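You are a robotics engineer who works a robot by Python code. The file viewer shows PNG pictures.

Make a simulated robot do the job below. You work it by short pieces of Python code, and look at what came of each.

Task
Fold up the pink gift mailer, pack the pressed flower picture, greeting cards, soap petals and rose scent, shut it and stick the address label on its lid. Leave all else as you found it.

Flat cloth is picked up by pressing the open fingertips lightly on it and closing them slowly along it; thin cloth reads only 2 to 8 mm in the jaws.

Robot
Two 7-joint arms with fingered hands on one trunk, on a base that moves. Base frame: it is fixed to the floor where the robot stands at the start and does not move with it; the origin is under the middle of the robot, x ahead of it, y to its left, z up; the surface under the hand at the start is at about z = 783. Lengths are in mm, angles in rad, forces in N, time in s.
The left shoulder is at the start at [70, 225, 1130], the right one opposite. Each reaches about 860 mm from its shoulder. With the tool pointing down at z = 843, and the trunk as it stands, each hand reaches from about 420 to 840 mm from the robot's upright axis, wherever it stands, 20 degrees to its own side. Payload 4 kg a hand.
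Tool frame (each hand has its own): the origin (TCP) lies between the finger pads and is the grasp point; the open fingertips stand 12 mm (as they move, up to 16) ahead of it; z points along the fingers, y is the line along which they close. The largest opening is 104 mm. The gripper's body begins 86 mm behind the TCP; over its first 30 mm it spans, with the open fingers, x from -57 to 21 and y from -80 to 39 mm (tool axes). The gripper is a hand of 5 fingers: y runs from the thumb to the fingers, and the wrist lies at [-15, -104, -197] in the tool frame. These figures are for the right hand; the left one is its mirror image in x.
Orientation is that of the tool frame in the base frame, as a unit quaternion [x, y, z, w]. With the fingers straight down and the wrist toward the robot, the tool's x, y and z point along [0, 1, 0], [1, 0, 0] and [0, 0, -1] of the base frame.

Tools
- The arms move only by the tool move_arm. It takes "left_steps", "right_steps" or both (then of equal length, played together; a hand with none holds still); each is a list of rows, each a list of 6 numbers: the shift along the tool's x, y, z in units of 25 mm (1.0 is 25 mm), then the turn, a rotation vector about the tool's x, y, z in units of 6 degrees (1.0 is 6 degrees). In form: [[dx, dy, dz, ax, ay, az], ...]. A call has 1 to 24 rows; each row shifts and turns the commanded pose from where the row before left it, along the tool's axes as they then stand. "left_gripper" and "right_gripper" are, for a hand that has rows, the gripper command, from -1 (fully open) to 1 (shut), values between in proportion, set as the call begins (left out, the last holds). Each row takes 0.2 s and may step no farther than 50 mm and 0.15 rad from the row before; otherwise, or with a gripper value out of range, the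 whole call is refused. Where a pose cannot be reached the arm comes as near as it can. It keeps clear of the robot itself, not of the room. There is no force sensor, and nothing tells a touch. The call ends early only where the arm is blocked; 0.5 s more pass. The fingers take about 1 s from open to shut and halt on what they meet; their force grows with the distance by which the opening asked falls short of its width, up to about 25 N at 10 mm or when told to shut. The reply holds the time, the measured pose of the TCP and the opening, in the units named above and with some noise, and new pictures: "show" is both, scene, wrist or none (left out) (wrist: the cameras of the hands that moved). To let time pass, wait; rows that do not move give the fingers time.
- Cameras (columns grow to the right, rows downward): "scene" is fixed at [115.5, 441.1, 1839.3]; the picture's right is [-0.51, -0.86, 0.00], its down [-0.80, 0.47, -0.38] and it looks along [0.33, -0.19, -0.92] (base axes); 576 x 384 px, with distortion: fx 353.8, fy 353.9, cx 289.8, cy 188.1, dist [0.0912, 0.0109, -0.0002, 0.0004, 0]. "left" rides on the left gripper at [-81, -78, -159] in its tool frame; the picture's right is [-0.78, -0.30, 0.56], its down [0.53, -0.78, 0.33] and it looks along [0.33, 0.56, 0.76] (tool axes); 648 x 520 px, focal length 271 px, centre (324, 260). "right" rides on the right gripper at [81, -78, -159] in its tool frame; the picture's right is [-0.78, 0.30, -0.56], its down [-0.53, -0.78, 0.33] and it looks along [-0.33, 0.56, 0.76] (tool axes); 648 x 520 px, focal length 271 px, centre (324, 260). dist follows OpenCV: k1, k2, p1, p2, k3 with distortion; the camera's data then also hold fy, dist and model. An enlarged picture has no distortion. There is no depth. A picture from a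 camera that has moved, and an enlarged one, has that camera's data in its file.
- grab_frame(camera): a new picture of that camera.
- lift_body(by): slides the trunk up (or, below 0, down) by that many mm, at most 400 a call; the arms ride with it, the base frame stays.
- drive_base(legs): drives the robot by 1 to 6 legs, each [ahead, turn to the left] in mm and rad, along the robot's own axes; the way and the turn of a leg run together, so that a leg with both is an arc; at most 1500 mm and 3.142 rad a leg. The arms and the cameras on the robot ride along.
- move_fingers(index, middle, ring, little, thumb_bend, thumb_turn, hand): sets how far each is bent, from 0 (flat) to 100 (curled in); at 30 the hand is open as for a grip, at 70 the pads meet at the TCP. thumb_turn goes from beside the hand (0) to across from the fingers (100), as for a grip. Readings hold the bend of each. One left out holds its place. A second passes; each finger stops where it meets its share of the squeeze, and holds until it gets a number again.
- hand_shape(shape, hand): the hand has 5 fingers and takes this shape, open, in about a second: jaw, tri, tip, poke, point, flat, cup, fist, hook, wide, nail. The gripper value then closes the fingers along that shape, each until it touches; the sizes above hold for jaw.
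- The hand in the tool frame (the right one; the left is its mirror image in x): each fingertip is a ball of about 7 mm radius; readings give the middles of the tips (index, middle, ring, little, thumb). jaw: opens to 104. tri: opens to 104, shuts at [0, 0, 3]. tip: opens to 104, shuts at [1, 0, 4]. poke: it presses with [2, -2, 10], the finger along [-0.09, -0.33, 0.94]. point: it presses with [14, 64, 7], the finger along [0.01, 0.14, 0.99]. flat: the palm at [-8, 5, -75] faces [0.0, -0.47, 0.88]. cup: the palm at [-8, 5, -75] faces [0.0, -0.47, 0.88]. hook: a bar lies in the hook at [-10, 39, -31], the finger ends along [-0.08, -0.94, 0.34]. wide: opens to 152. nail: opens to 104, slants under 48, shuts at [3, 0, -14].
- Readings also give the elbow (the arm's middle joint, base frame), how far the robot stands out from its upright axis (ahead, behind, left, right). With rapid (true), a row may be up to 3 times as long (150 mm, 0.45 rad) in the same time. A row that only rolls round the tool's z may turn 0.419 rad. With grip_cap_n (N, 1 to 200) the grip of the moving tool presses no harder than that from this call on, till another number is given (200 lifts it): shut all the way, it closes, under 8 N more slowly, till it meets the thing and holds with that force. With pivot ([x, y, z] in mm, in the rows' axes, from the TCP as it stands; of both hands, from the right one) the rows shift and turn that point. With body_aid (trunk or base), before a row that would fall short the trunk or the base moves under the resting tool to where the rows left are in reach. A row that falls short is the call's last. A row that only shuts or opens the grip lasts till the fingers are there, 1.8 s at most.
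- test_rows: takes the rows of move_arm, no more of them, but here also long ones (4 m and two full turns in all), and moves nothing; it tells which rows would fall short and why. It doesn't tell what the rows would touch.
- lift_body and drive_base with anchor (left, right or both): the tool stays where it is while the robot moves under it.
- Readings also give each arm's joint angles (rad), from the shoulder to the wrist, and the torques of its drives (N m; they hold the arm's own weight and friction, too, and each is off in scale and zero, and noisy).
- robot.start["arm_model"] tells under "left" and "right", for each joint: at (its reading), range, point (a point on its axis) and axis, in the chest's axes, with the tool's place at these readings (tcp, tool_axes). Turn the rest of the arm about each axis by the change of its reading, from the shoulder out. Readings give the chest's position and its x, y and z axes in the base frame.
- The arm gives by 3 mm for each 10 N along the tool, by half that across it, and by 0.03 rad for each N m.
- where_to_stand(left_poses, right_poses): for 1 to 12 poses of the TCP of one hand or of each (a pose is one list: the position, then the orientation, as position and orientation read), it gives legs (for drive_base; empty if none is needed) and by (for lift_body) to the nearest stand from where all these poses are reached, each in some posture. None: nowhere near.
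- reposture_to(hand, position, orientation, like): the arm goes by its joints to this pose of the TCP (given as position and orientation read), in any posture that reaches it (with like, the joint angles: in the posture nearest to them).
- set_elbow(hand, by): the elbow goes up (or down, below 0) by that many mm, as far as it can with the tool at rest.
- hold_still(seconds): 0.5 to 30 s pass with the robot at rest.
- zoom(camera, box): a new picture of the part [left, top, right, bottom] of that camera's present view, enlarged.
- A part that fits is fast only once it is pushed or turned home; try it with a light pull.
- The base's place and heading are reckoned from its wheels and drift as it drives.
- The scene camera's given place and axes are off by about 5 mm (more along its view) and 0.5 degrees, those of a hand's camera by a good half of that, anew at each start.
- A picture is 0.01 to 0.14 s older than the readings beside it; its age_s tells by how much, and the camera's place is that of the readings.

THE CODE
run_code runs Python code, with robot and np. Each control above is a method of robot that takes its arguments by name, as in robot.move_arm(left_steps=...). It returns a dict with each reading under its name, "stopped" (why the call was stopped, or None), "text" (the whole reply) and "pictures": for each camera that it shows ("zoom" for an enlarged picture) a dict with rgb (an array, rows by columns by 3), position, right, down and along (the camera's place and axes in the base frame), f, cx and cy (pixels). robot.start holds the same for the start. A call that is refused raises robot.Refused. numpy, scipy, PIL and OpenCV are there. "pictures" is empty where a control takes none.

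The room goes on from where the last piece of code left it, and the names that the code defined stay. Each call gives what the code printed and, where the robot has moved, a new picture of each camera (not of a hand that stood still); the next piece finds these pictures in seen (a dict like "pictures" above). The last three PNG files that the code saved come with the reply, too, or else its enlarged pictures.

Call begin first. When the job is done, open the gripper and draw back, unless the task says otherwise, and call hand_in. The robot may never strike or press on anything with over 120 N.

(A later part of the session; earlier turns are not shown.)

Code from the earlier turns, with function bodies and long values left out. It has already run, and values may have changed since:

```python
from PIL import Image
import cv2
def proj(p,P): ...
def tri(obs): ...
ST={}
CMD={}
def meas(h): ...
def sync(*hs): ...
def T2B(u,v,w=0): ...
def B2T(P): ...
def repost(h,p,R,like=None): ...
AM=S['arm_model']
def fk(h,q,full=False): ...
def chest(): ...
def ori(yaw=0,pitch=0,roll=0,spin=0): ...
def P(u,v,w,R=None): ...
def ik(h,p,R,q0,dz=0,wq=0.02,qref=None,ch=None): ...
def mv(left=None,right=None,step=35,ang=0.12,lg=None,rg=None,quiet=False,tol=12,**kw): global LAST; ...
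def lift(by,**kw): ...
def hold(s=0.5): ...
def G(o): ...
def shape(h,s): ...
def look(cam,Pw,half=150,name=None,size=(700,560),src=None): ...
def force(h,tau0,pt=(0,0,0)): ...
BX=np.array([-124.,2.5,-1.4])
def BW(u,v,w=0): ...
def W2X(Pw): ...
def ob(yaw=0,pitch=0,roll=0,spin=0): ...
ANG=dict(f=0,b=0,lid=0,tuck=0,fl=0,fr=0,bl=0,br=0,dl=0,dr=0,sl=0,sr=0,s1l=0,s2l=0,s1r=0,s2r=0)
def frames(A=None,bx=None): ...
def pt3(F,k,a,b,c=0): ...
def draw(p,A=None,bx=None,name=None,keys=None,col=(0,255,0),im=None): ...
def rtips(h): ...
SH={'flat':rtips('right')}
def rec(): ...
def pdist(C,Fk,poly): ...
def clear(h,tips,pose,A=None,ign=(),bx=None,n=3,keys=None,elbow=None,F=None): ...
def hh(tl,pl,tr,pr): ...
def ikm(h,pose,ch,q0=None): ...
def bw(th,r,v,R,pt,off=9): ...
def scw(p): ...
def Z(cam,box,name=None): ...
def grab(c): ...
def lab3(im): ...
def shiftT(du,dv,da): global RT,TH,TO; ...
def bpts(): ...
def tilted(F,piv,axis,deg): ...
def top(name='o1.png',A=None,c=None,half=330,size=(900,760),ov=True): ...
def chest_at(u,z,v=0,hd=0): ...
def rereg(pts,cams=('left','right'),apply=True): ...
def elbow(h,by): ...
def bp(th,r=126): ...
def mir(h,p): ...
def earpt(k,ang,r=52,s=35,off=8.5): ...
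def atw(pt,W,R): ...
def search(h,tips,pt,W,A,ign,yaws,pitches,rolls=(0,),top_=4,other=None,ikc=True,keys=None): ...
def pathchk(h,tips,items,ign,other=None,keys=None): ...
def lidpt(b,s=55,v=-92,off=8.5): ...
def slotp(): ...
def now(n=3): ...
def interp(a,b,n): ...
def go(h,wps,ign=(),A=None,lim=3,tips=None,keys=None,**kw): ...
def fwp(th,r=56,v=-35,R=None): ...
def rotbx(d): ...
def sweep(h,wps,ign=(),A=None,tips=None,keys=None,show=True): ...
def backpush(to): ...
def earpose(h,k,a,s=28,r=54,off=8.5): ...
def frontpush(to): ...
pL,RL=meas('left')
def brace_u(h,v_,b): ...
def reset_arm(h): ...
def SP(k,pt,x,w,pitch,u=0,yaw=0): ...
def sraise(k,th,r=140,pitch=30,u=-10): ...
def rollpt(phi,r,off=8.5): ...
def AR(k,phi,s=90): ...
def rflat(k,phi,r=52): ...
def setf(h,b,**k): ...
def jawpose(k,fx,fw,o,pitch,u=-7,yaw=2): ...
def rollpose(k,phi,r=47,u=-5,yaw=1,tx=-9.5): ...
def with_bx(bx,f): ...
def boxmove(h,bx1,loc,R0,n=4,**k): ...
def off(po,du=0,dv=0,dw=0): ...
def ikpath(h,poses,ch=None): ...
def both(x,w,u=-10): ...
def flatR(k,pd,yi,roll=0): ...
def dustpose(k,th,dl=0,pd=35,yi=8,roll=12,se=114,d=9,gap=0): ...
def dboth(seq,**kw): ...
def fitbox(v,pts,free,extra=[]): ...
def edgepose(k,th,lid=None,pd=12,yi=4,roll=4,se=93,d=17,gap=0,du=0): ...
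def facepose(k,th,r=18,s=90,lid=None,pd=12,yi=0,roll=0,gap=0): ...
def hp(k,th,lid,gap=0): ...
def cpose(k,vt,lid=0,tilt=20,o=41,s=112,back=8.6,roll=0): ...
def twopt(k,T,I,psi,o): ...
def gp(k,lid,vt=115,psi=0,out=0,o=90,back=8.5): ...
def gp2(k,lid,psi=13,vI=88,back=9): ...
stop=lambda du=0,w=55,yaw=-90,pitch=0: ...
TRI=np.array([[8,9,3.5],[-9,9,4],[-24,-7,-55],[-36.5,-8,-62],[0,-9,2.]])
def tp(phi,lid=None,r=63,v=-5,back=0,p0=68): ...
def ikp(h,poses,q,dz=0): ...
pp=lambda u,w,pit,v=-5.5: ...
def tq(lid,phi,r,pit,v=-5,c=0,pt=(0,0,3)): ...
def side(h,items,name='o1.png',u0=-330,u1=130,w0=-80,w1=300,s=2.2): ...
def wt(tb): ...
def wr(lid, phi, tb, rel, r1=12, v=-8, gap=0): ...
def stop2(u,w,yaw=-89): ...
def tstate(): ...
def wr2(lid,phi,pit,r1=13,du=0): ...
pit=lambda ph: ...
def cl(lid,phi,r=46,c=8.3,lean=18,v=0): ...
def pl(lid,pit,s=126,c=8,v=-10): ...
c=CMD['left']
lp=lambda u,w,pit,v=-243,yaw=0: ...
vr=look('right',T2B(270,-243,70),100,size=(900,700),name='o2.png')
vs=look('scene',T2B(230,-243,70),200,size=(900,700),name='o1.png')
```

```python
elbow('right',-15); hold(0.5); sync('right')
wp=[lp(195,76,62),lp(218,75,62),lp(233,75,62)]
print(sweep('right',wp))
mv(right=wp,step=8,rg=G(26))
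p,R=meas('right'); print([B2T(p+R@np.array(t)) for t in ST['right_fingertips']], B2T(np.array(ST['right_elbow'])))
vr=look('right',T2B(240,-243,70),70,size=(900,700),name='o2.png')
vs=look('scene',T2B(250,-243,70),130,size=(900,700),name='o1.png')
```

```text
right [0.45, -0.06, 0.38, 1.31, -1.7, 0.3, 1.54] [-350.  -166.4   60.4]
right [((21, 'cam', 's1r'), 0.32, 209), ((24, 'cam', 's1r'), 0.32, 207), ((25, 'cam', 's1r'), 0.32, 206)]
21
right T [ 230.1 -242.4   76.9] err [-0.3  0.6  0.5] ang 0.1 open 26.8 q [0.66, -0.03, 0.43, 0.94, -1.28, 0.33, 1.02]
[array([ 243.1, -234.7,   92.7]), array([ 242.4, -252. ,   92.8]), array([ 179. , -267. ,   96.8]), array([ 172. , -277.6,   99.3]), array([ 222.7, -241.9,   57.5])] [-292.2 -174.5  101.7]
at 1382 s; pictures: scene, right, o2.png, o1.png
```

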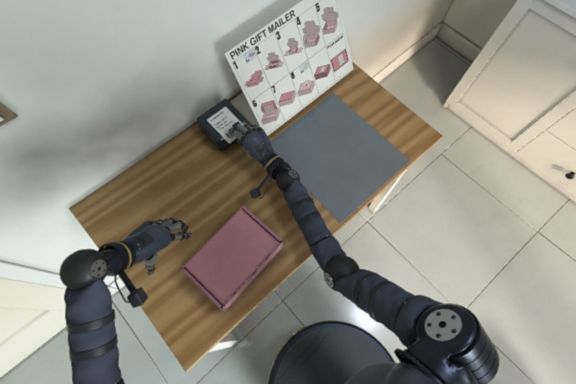

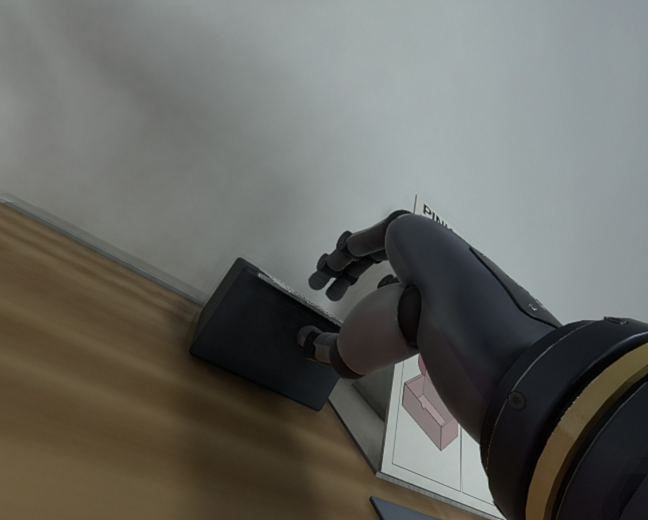

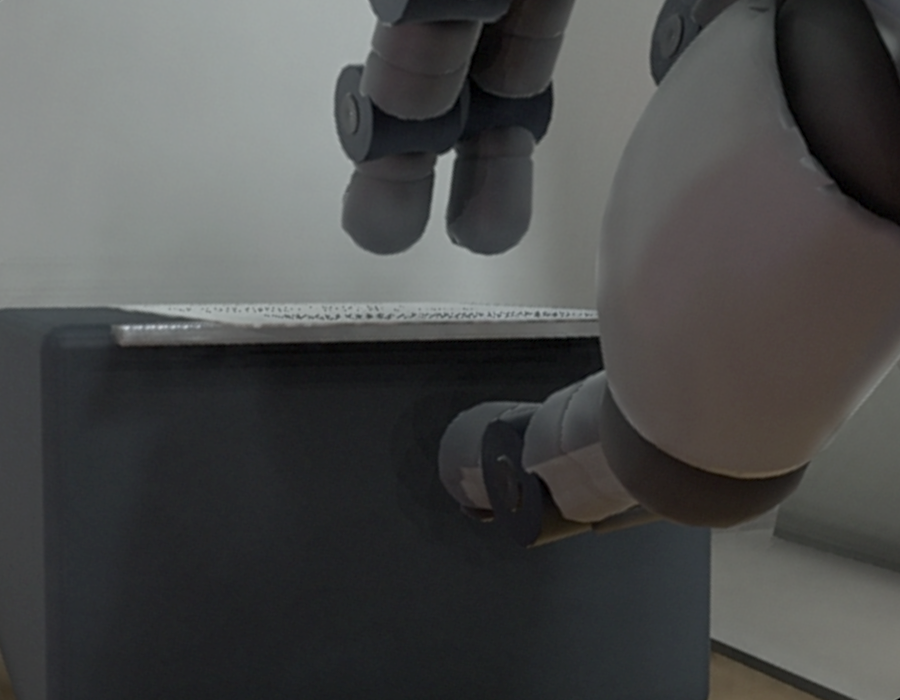

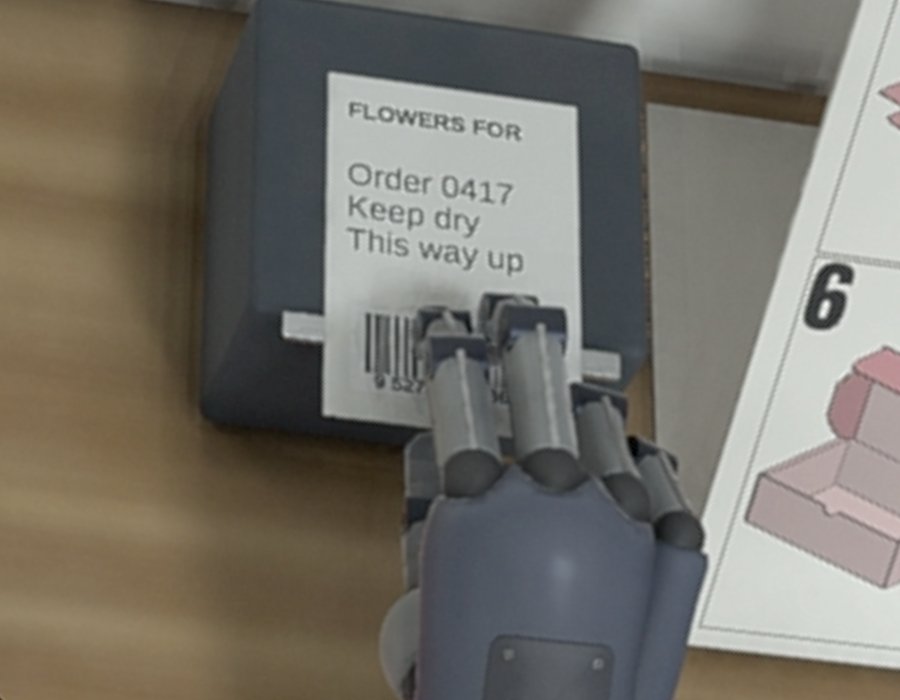

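```python
mv(right=[lp(235,75,62)],step=8,quiet=True)
mv(right=[lp(235,75,62)],rg=1,grip_cap_n=10); hold(0.5)
p,R=meas('right'); print([B2T(p+R@np.array(t)) for t in np.array(ST['right_fingertips'])[[0,1,4]]], ST['right_opening'])
vr=look('right',T2B(260,-243,70),80,size=(900,600),name='o3.png')
tauR0=np.array(ST['right_joint torques'])
mv(right=[lp(234.5,81,62),lp(234,88,62)],step=3); print(force('right',tauR0),ST['right_opening'])
vr=look('right',T2B(260,-243,70),80,size=(900,600),name='o2.png')
vs=look('scene',T2B(250,-243,70),130,size=(900,700),name='o1.png')
```

```text
right T [ 231.9 -241.3   75.9] err [-0.5  1.7 -0.5] ang 0.2 open 1.8 q [0.68, -0.03, 0.44, 0.92, -1.28, 0.34, 1.0]
[array([ 238.3, -232. ,   79.6]), array([ 238.5, -250.7,   81. ]), array([ 229.9, -240.9,   68.8])] 0.9
right T [ 230.5 -241.1   88.2] err [-0.9  1.9 -1.2] ang 0.2 open 1.1 q [0.66, -0.01, 0.37, 0.97, -1.31, 0.29, 1.1]
[ 2.7 -1.3  2.9] 1.1
at 1387 s; pictures: scene, right, o3.png, o2.png, o1.png
```

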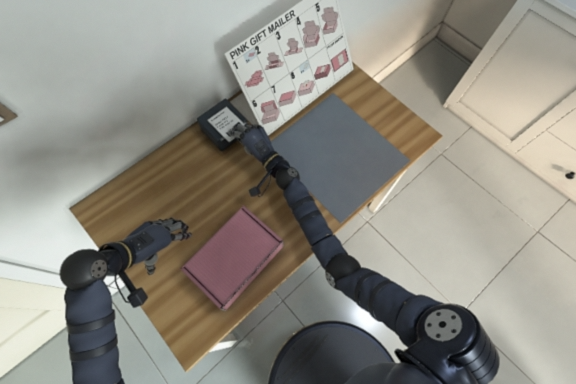

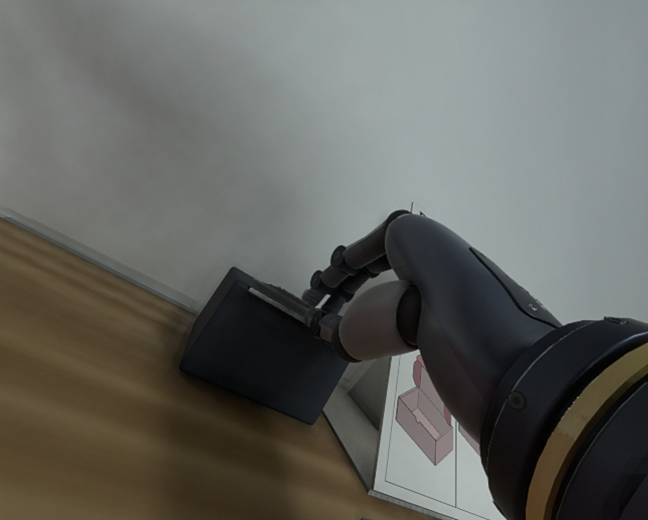

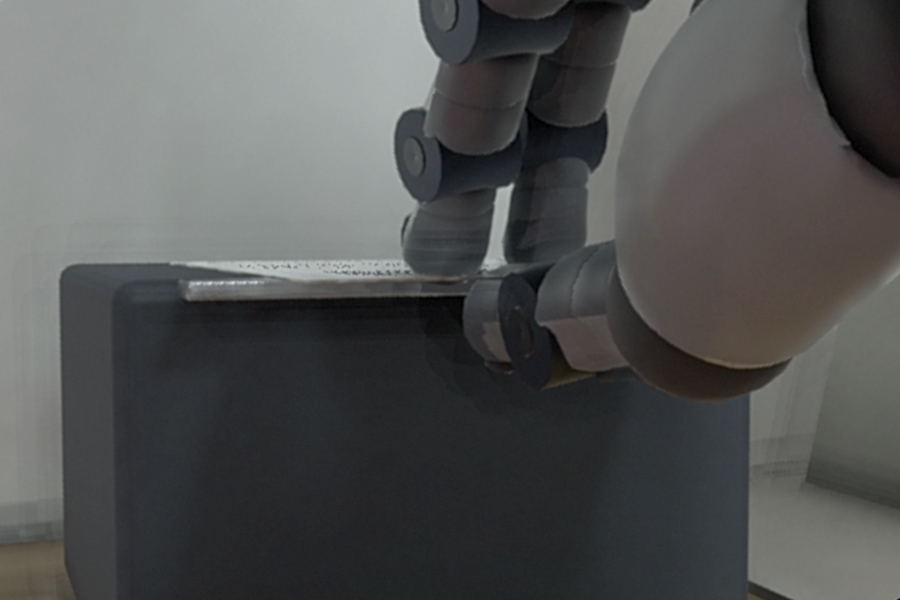

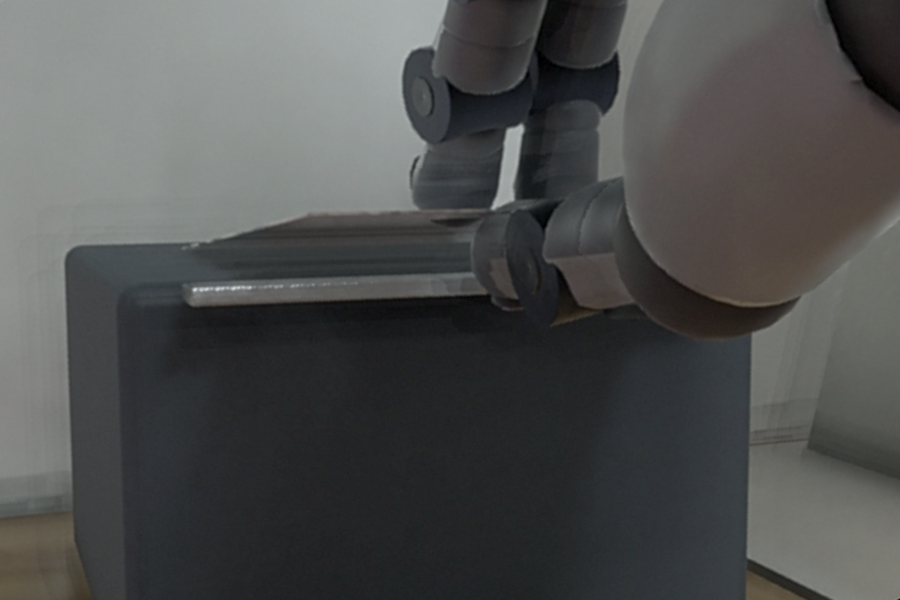

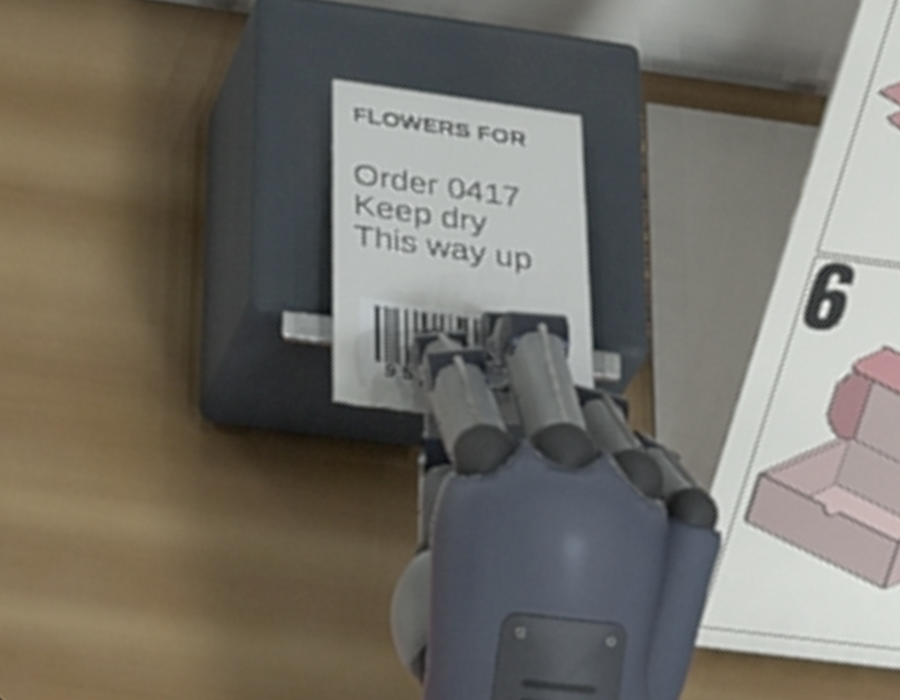

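```python
wp=[lp(235,105,66),lp(235,130,74),lp(225,155,80),lp(190,165,80)]
print(sweep('right',wp))
mv(right=wp,step=6,ang=0.04); print(ST['right_opening'],ST['right_fingertips'])
p,R=meas('right')
vr=look('right',p+R@[0,0,45],90,size=(900,600),name='o2.png')
vs=look('scene',p+R@[0,0,45],130,size=(900,700),name='o1.png')
vl=look('left',p+R@[0,0,45],130,size=(900,700),name='o3.png')
```

```text
right [((28, 'cam', 'sr'), 0.36, 200), ((28, 'cam', 'sr'), 0.31, 200), ((29, 'cam', 's1r'), 0.29, 198), ((30, 'cam', 's1r'), 0.26, 197)]
28
right T [ 187.2 -241.5  165.3] err [ 0.2  1.5 -0.2] ang 0.5 open 0.1 q [0.53, -0.01, 0.33, 1.19, -0.77, 0.43, 0.68]
0.1 [[9.1, 4.2, 4.2], [-8.9, 3.8, 4.3], [-24.6, -5.1, -65.1], [-37.3, -6.2, -70.2], [-0.6, -7.9, 1.9]]
at 1391 s; pictures: scene, right, o2.png, o1.png, o3.png
```

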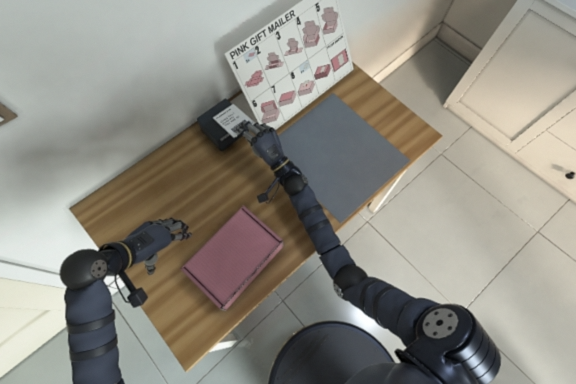

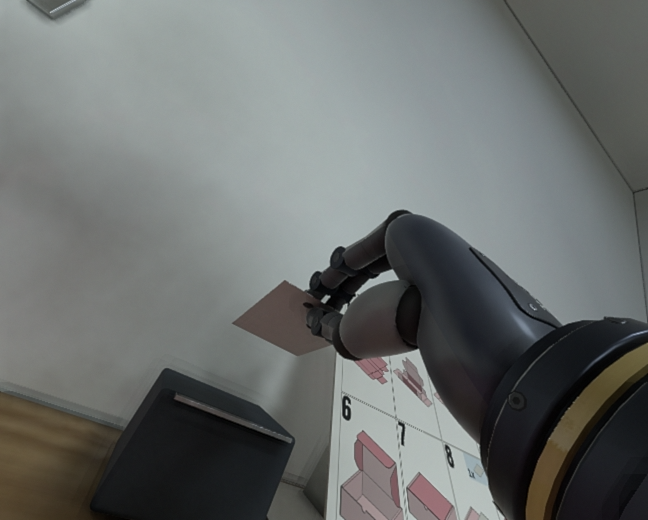

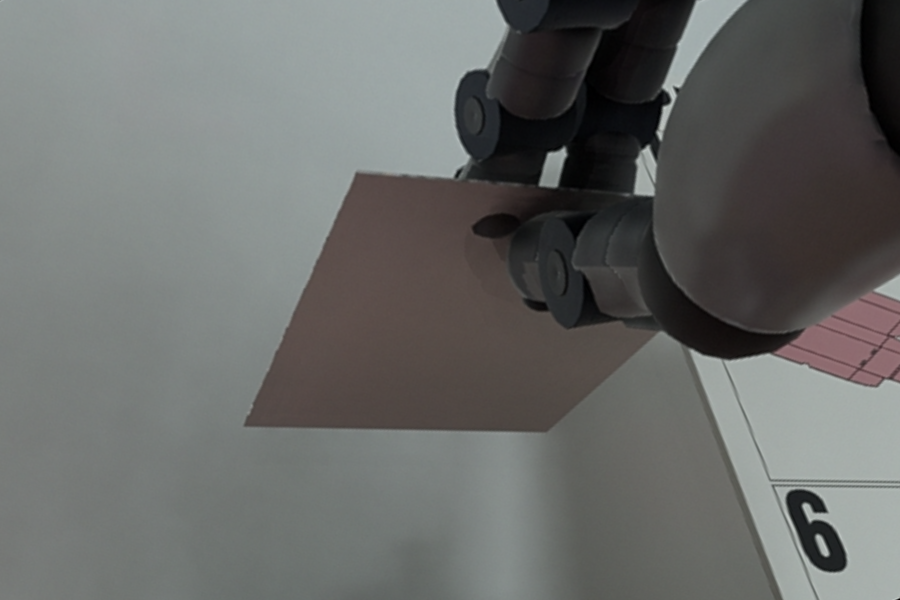

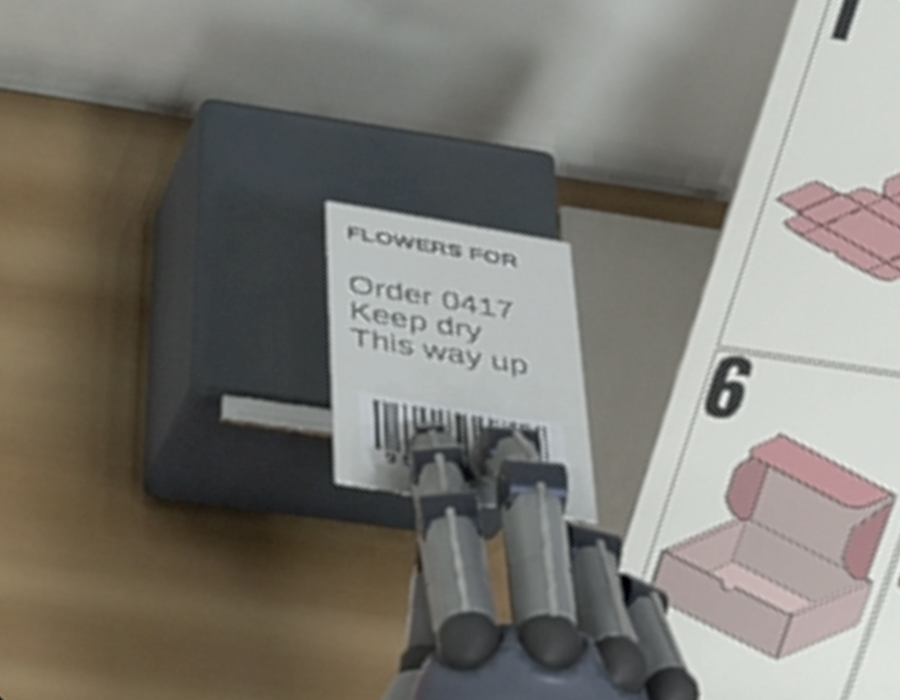

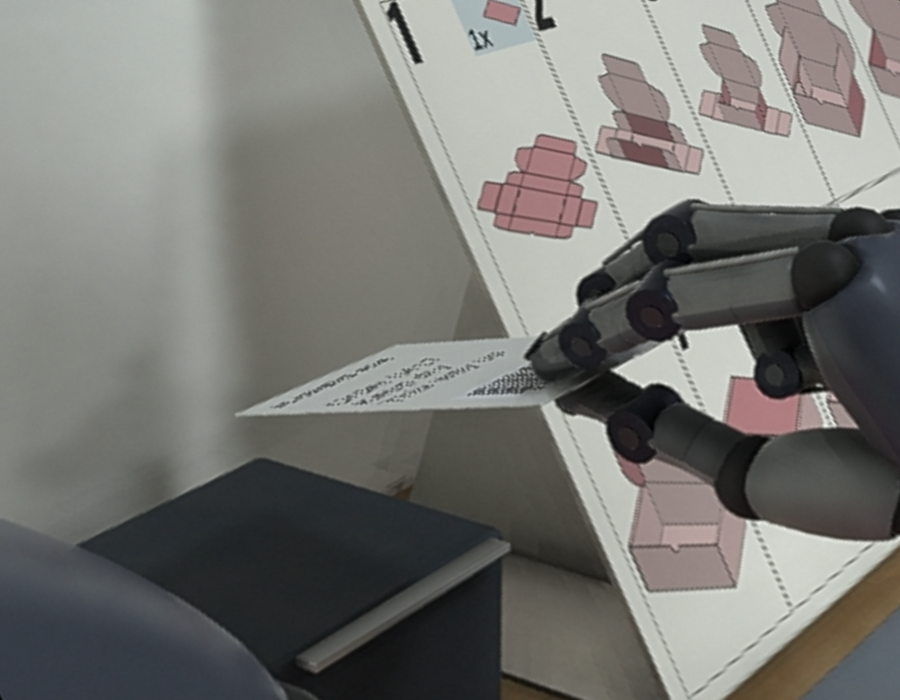

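```python
p,R=meas('right'); LC={}
for nm,o in(('farL',[(vr,245,425),(vs,326,201),(vl,235,414)]),('farR',[(vr,548,432),(vs,569,242),(vl,395,344)]),('nearL',[(vr,357,172),(vs,335,485),(vl,553,404)])):
    X,e=tri(o); LC[nm]=R.T@(X-p); print(nm,B2T(X),LC[nm],e)
print(np.linalg.norm(LC['farL']-LC['farR']),np.linalg.norm(LC['farL']-LC['nearL']))
vs=top('o1.png',ov=False,half=170,c=BW(0,0,60))
vl=look('left',BW(0,0,60),170,size=(900,700),name='o3.png')
```

```text
farL [ 288.7 -210.1  135.3] [ 30.6 -11.7 105.4] [1.3, 1.6, 1.2]
farR [ 286.9 -286.5  135.6] [-45.7 -12.  102.9] [1.4, 1.9, 1.3]
nearL [ 176.5 -206.3  165.1] [ 35.3  -2.  -10.3] [0.2, 2.0, 2.0]
76.34410067434469 116.18479221997117
at 1391 s; pictures: o1.png, o3.png
```

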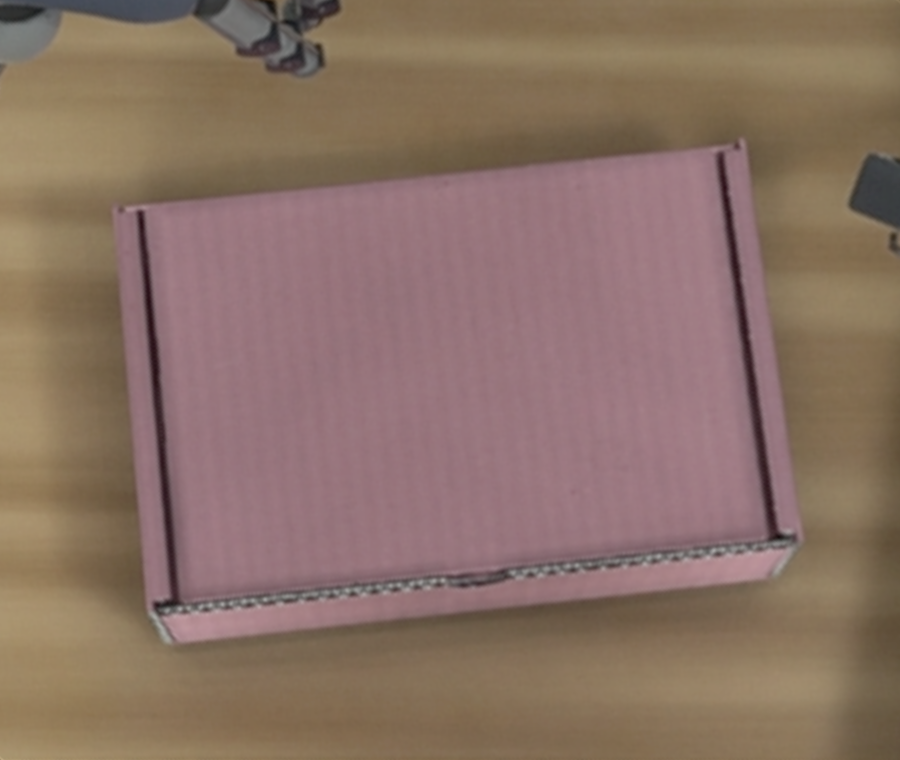

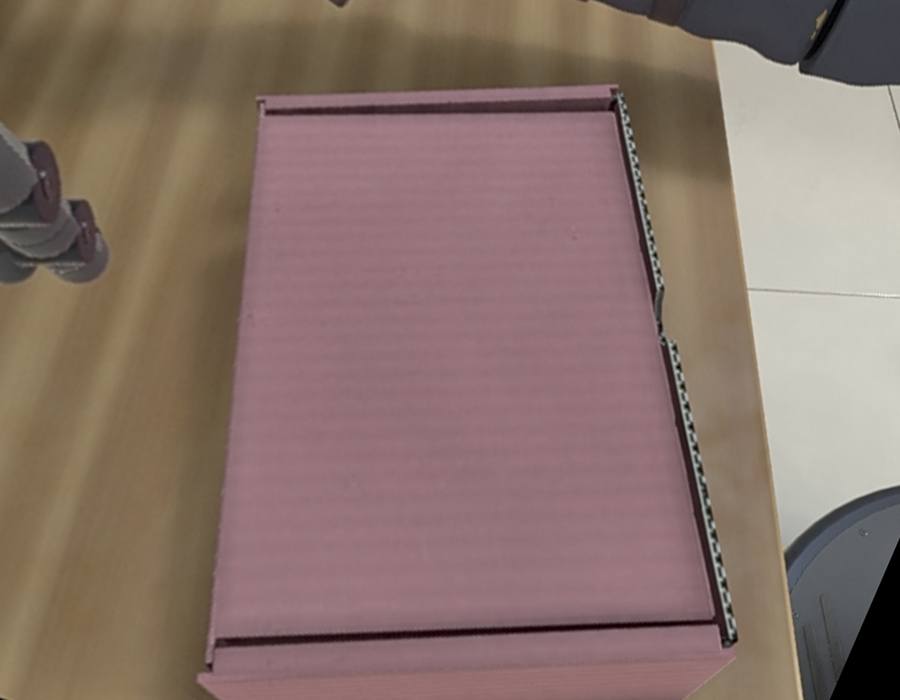

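```python
LK=[]
for a,b in(((146,209),(217,645)),((718,150),(265,114)),((179,598),(713,621)),((771,534),(614,112))):
    X,e=tri([(vs,*a),(vl,*b)]); LK.append(X); print(B2T(X),W2X(X),e)
LK=np.array(LK); cen=LK.mean(0); d=B2T(LK[0])+B2T(LK[2])-B2T(LK[1])-B2T(LK[3]); yaw=np.degrees(np.arctan2(-d[0],d[1])); print('centre',B2T(cen),'yaw',yaw)
print(proj(vl,BW(-78,0,78)))
```

```text
[  7.4 118.2  72.1] [ 73.8 108.7  72.1] [0.1, 0.1]
[ 29.8 -98.5  77.8] [  75.3 -109.2   77.8] [0.6, 0.6]
[-141.5  102.2   73.5] [-75.9 107.   73.5] [0.2, 0.2]
[-118.2 -114.5   73.2] [ -73.5 -110.9   73.2] [1.4, 1.4]
centre [-55.6   1.9  74.1] yaw 6.0145047002345935
[[665.4 317.7]]
at 1391 s; pictures: none, as the robot has not moved
```

```python
BX[:]=[-57.0,2.2,5.9]; ANG.update(lid=92.0,tuck=88)
F=frames(); print('model lid centre',B2T(pt3(F,'lid',75,0,-1)))
def lframe():
    global LF,RL
    ex=LC['farL']-LC['farR']; ez=LC['farL']-LC['nearL']; ez/=np.linalg.norm(ez); ex-=ez*(ex@ez); ex/=np.linalg.norm(ex)
    RL=np.c_[ex,np.cross(ez,ex),ez]; LF=(LC['farL']+LC['farR'])/2
lframe()
UF=59.0
def place(tilt,dw=0,rel=0,du=0,dv=0):
    Rl=ob(0,90-tilt); R=Rl@RL.T; po=atw(LF,BW(UF+du,dv,78.8+dw),R)
    if rel:
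        pin=po[0]+R@[0,-2,3]; R2=ob(0,90-tilt-rel)@RL.T; po=atw((0,-2,3),pin,R2)
    return po
TS=rtips('right')
for t,rel in((26,0),(22,0),(20,10),(17,20),(15,25)): print(t,rel,clear('right',TS,place(t,0,rel)),W2X(place(t,0,rel)[0]))
path=[lp(100,185,78,v=-200),lp(0,185,72,v=-100,yaw=4),place(24,35),place(24),place(18,0,15)]
for dz in(0,60,110): ikp('right',path,ST['right_joint angles'],dz)
print(SH['poke'])
```

```text
model lid centre [-54.6   2.4  78.3]
26 0 [(27, 'thumb1', 'f'), (27, 'thumb1', 'lid'), (29, 'thumb1', 'tuck')] [-34.    3.4 127.6]
22 0 [(18, 'thumb1', 'f'), (19, 'thumb1', 'lid'), (20, 'thumb1', 'tuck')] [-37.2   3.4 121. ]
20 10 [(19, 'thumb1', 'f'), (19, 'thumb1', 'lid'), (21, 'thumb1', 'tuck')] [-38.1   3.4 118. ]
17 20 [(18, 'thumb1', 'lid'), (19, 'thumb1', 'f'), (19, 'thumb1', 'tuck')] [-39.5   3.4 113.2]
15 25 [(16, 'thumb1', 'lid'), (17, 'thumb1', 'f'), (17, 'thumb1', 'tuck')] [-40.3   3.4 109.8]
[0.42, 0.43, 0.12, 0.04, 0.19] [-0.36, -0.21, -0.35, 2.16, -0.8, -0.15, 0.48]
[0.28, 0.25, 0.02, 0.02, 0.09] [-0.42, -0.31, -0.22, 1.99, -0.68, 0.11, 0.33]
[0.23, 0.13, -2, 0.02, 0.06] [-0.41, -0.35, -0.14, 1.83, -0.6, 0.28, 0.24]
[[  1.8  -0.1   2.5]
 [ -8.9  -4.1 -46.4]
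 [-23.7  -7.7 -54.4]
 [-37.   -8.5 -61. ]
 [  5.9  -2.4 -41.9]]
at 1391 s; pictures: none, as the robot has not moved
```

```python
go('right',[lp(110,190,76,v=-225),lp(20,205,70,v=-200,yaw=2)],step=15)
lift(100,anchor='both')
print(ST['right_joint angles'],B2T(np.array(ST['right_elbow'])),ST['right_opening'])
QG=[0.2,0.38,-0.99,2.12,-1.07,-1.1,1.24]
q,e,m,el=ik('right',*CMD['right'],QG,qref=QG); print(np.round(q,2),e,m,B2T(el))
q0=np.array(ST['right_joint angles']); c,C=chest()
for t in np.linspace(0,1,6):
    pp_,RR,pts,ax=fk('right',q0*(1-t)+q*t,True); print(B2T(c+C@pp_),B2T(c+C@(pp_+RR@LF)),B2T(c+C@pts[3]))
ikp('right',[lp(0,195,72,v=-100,yaw=4),place(24,35),place(18),place(16,0,10)],q)
```

```text
right [((31, 'cam', 's1r'), 0.41, 191), ((52, 'cam', 's1r'), 0.42, 201)]
right T [  16.5 -197.1  205.7] err [-0.7  3.  -0.3] ang 0.2 open 0.1 q [0.04, 0.39, -0.1, 2.09, -0.62, -0.35, 0.95]
chest [-196.1, 382.3, 1231.0] None
[-0.059, 0.056, 0.098, 1.861, -0.815, 0.093, 0.901] [-507.6 -205.6  119.7] 0.1
[ 0.3  0.8 -0.8  1.9 -1.3 -0.9  2. ] 0.014129748773636885 0.6527656591365663 [-430.3 -422.6  234. ]
[  16.8 -198.1  204.4] [ 110.8 -202.3  157.5] [-509.4 -206.7  120.8]
[  33.4 -168.8  207.7] [ 124.1 -167.5  154.6] [-486.8 -254.4  128.1]
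[  39.8 -154.5  205.8] [ 128.2 -152.8  148.9] [-466.3 -300.7  143.8]
[  38.8 -155.8  202.4] [ 127.  -156.5  145.3] [-449.2 -344.8  167.2]
[  31.4 -171.   201.2] [ 121.7 -174.5  147.5] [-436.9 -385.7  197.6]
[  17.1 -197.2  204.5] [ 111.1 -201.9  157.7] [-430.3 -422.6  234. ]
[0.66, 0.63, 0.84, 0.75] [0.15, 0.46, -1.12, 1.76, -1.64, -1.07, 1.93]
at 1396 s; pictures: scene, right
```

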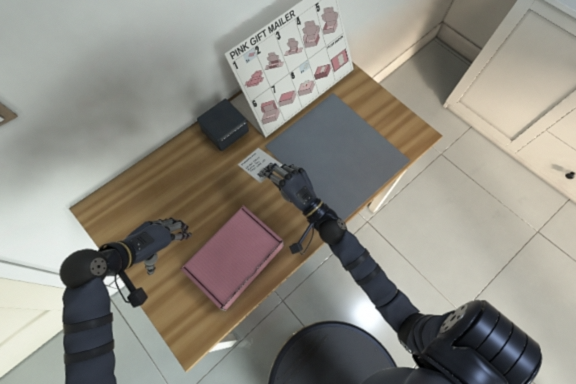

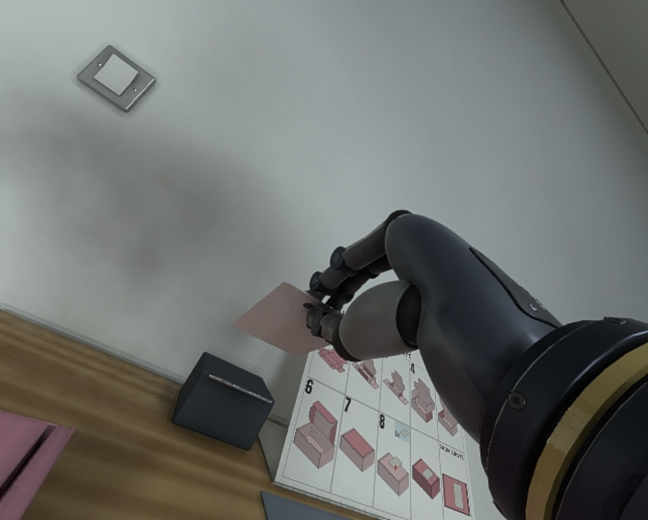

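```python
repost('right',*CMD['right'],like=q); hold(0.5); sync('right')
go('right',[lp(-30,195,72,v=-100,yaw=4),place(20,55),place(20,28)],step=15)
hold(0.5)
def ldraw(v,name,extra=None):
    im=draw(v,keys=['lid']); p,R=meas('right'); L4=[LC['farL'],LC['farR'],LC['nearL']+LC['farR']-LC['farL'],LC['nearL']]
    F=frames(); T4=[pt3(F,'lid',a,b,-1) for a,b in((17.75,38.2),(17.75,-38.2),(132.25,-38.2),(132.25,38.2))]
    for pl_,col in(([p+R@x for x in L4],(255,0,0)),(T4,(0,80,255))):
        uv=proj(v,np.array(pl_)); cv2.polylines(im,[np.round(uv*8).astype(np.int32)],True,col,1,cv2.LINE_AA,3)
    Image.fromarray(im).save(name)
vs=look('scene',BW(0,0,80),150,size=(900,760)); ldraw(vs,'o1.png')
vl=look('left',BW(0,0,90),130,size=(900,700)); ldraw(vl,'o3.png')
vr=look('right',BW(10,0,90),110,size=(900,600)); ldraw(vr,'o2.png')
```

```text
Traceback (most recent call last):
  File "code260", line 1, in <module>
    repost('right',*CMD['right'],like=q); hold(0.5); sync('right')
    ~~~~~~^^^^^^^^^^^^^^^^^^^^^^^^^^^^^^
  File "code7", line 6, in repost
    r=upd(robot.reposture_to(**a));
          ~~~~~~~~~~~~~~~~~~^^^^^
Refused: it found no way there; nothing moved
at 1396 s; pictures: scene
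```

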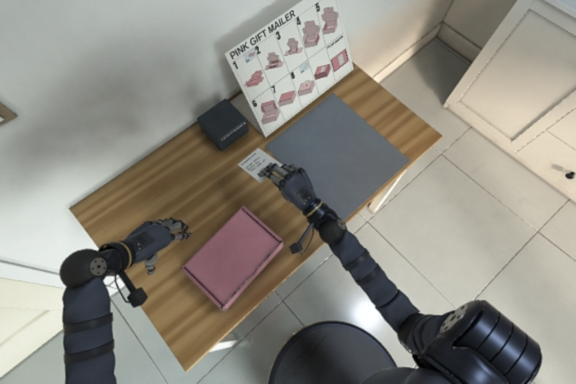

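```python
elbow('right',40); print(ST['stopped'],ST['right_opening'])
```

```text
right [-0.06, 0.32, -0.12, 1.86, 1.35, 0.24, -1.08] [-502.  -286.9  137.5]
None 0.1
at 1399 s; pictures: scene
```

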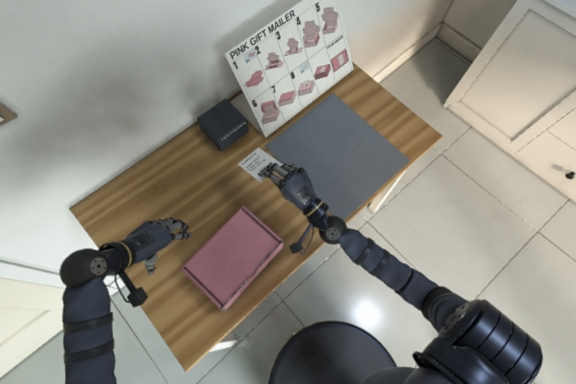

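```python
elbow('right',70); hold(0.5); sync('right')
path=[lp(-30,195,72,v=-100,yaw=4),place(20,55),place(20,28),place(18),place(16,0,10)]
ikp('right',path,ST['right_joint angles']); print(np.round(AM['right']['range'],2).tolist())
print(sweep('right',path[:3]))
```

```text
right [0.13, 0.75, -0.59, 1.86, 1.72, 0.71, -1.12] [-451.5 -399.2  207.2]
[0.58, 0.64, 0.73, 0.79, 0.76] [0.03, 0.4, -0.95, 1.76, 1.38, 0.94, -1.18]
[[-1.15, 2.97], [-0.4, 2.57], [-2.57, 2.57], [0.03, 2.51], [-2.86, 2.86], [-2.01, 2.01], [-3.0, 3.0]]
right [((85, 'wring', 'sr'), 0.58, 144), ((65, 'thumb0', 'f'), 0.58, 112), ((39, 'thumb0', 'f'), 0.73, 119)]
39
at 1400 s; pictures: scene
```

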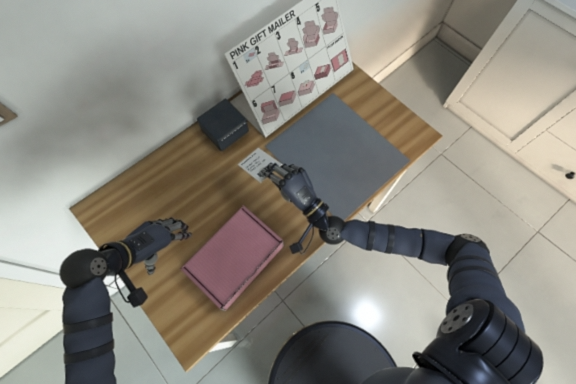

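```python
mv(left=[off(CMD['left'],10,20,10)],quiet=True); shape('left','poke'); print(ST['left_fingertips'])
mv(right=path[:3],step=15)
hold(0.5)
def ldraw(v,name,extra=None):
    im=draw(v,keys=['lid']); p,R=meas('right'); L4=[LC['farL'],LC['farR'],LC['nearL']+LC['farR']-LC['farL'],LC['nearL']]
    F=frames(); T4=[pt3(F,'lid',a,b,-1) for a,b in((17.75,38.2),(17.75,-38.2),(132.25,-38.2),(132.25,38.2))]
    for pl_,col in(([p+R@x for x in L4],(255,0,0)),(T4,(0,80,255))):
        uv=proj(v,np.array(pl_)); cv2.polylines(im,[np.round(uv*8).astype(np.int32)],True,col,1,cv2.LINE_AA,3)
    Image.fromarray(im).save(name)
vs=look('scene',BW(0,0,80),150,size=(900,760)); ldraw(vs,'o1.png')
vl=look('left',BW(0,0,90),130,size=(900,700)); ldraw(vl,'o3.png')
vr=look('right',BW(10,0,90),110,size=(900,600)); ldraw(vr,'o2.png')
```

```text
[[-1.6, 3.8, 3.8], [8.8, -3.6, -45.2], [25.6, -7.4, -51.4], [38.0, -9.4, -55.0], [-10.7, 1.1, -38.9]]
right T [-97.3  -0.1 146.4] err [-1.5 -1.6  0.8] ang 0.2 open 0.1 q [0.03, 0.4, -0.93, 1.79, 1.29, 0.95, -1.16]
at 1408 s; pictures: scene, right, left, o1.png, o3.png, o2.png
```

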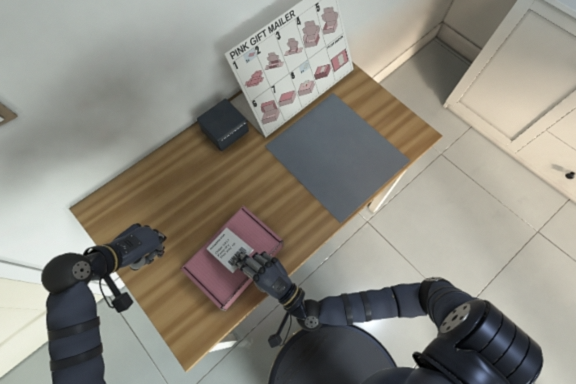

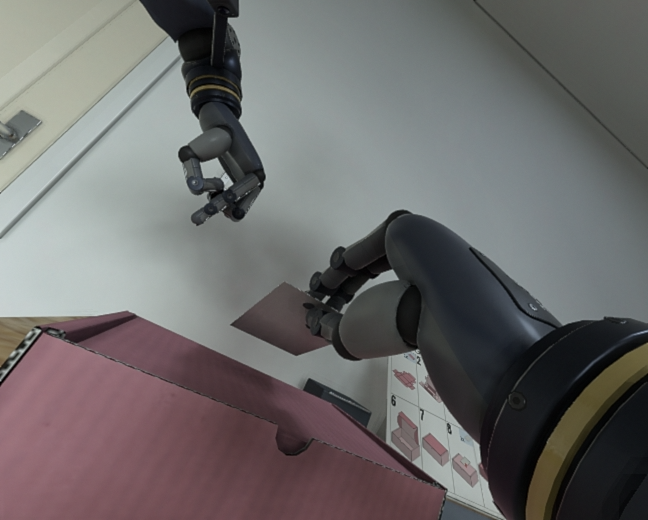

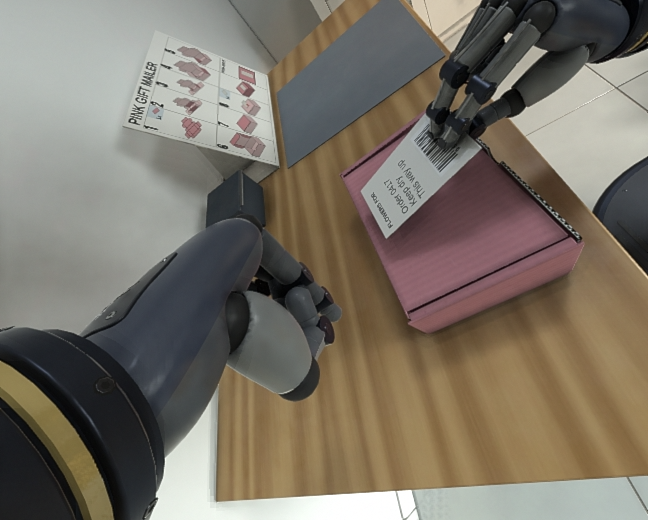

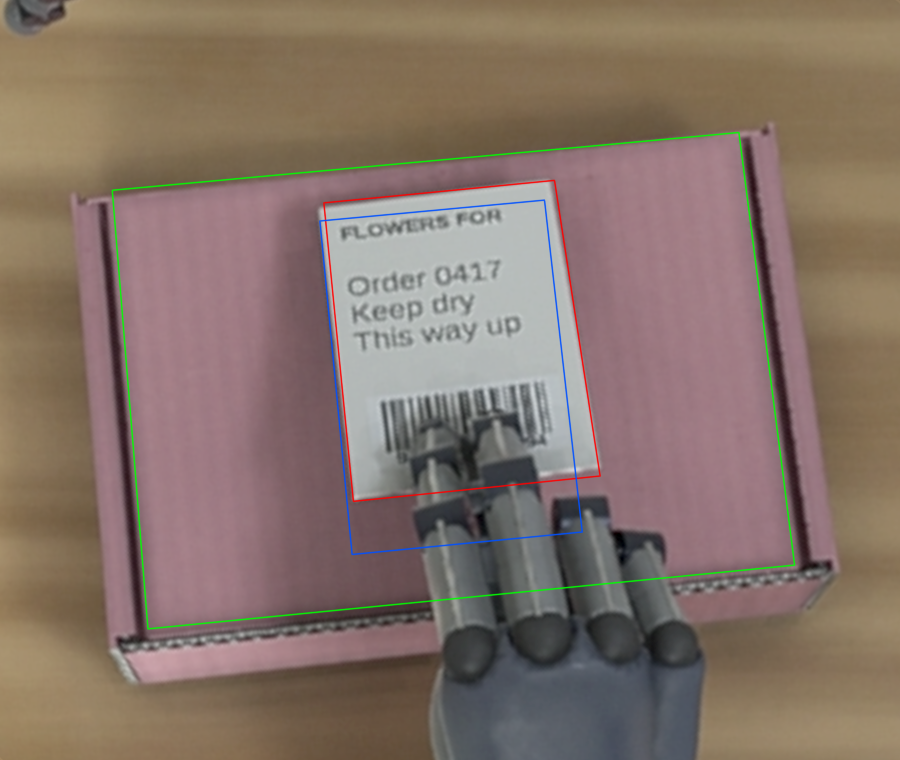

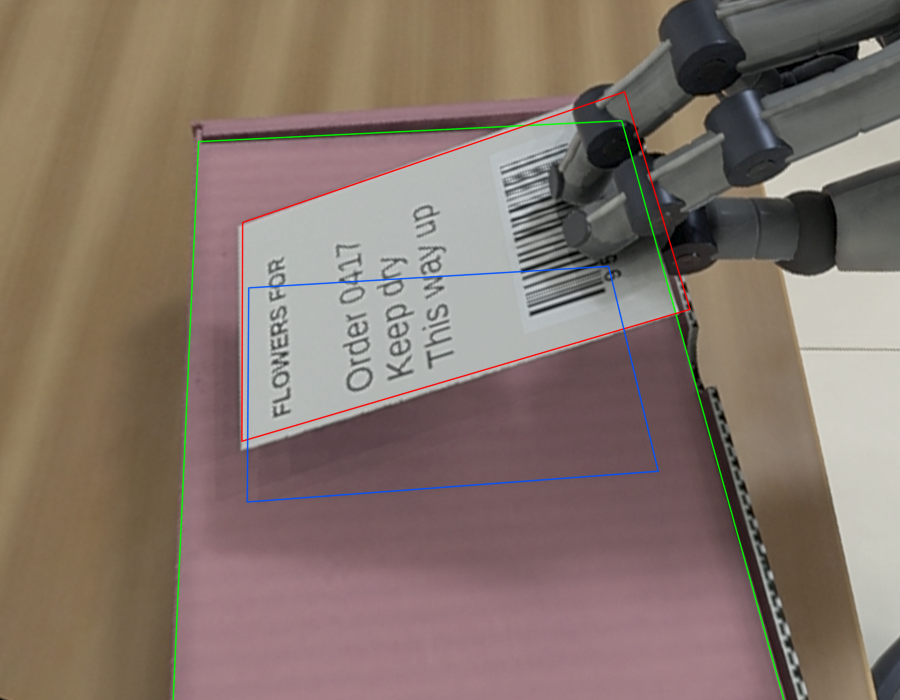

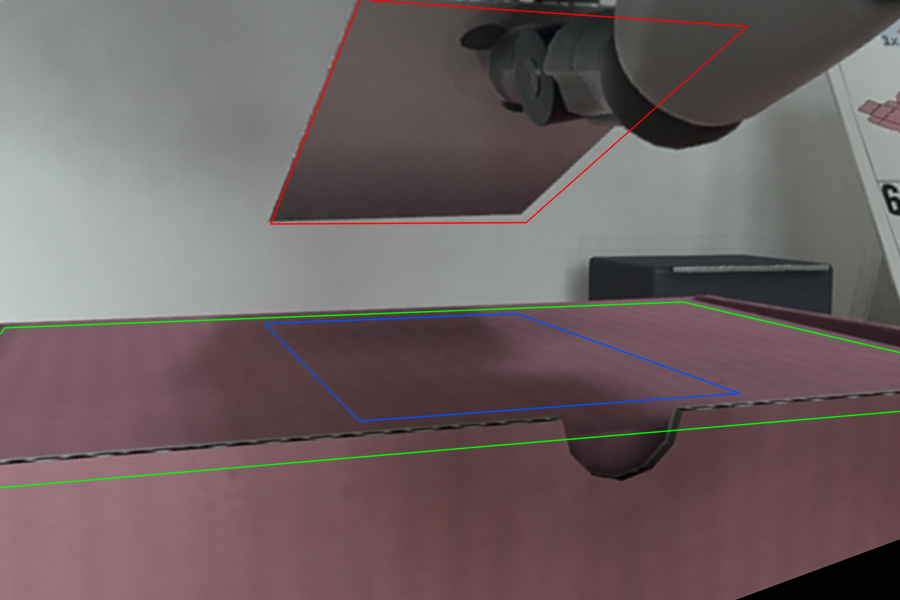

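```python
mv(right=[place(19,5)],step=5); hold(0.5)
print(clear('right',rtips('right'),meas('right')))
vs=look('scene',BW(0,0,80),150,size=(900,760),name='o1.png')
vl=look('left',BW(0,0,90),130,size=(900,700),name='o3.png')
vr=look('right',BW(10,0,90),110,size=(900,600),name='o2.png')
```

```text
right T [-97.3   0.5 121.8] err [-0.8 -1.   0.9] ang 0.4 open 0.1 q [0.06, 0.39, -0.98, 1.69, 1.23, 1.02, -1.07]
[(17, 'thumb1', 'f'), (19, 'thumb1', 'lid'), (19, 'thumb1', 'tuck')]
at 1409 s; pictures: scene, right, o1.png, o3.png, o2.png
```

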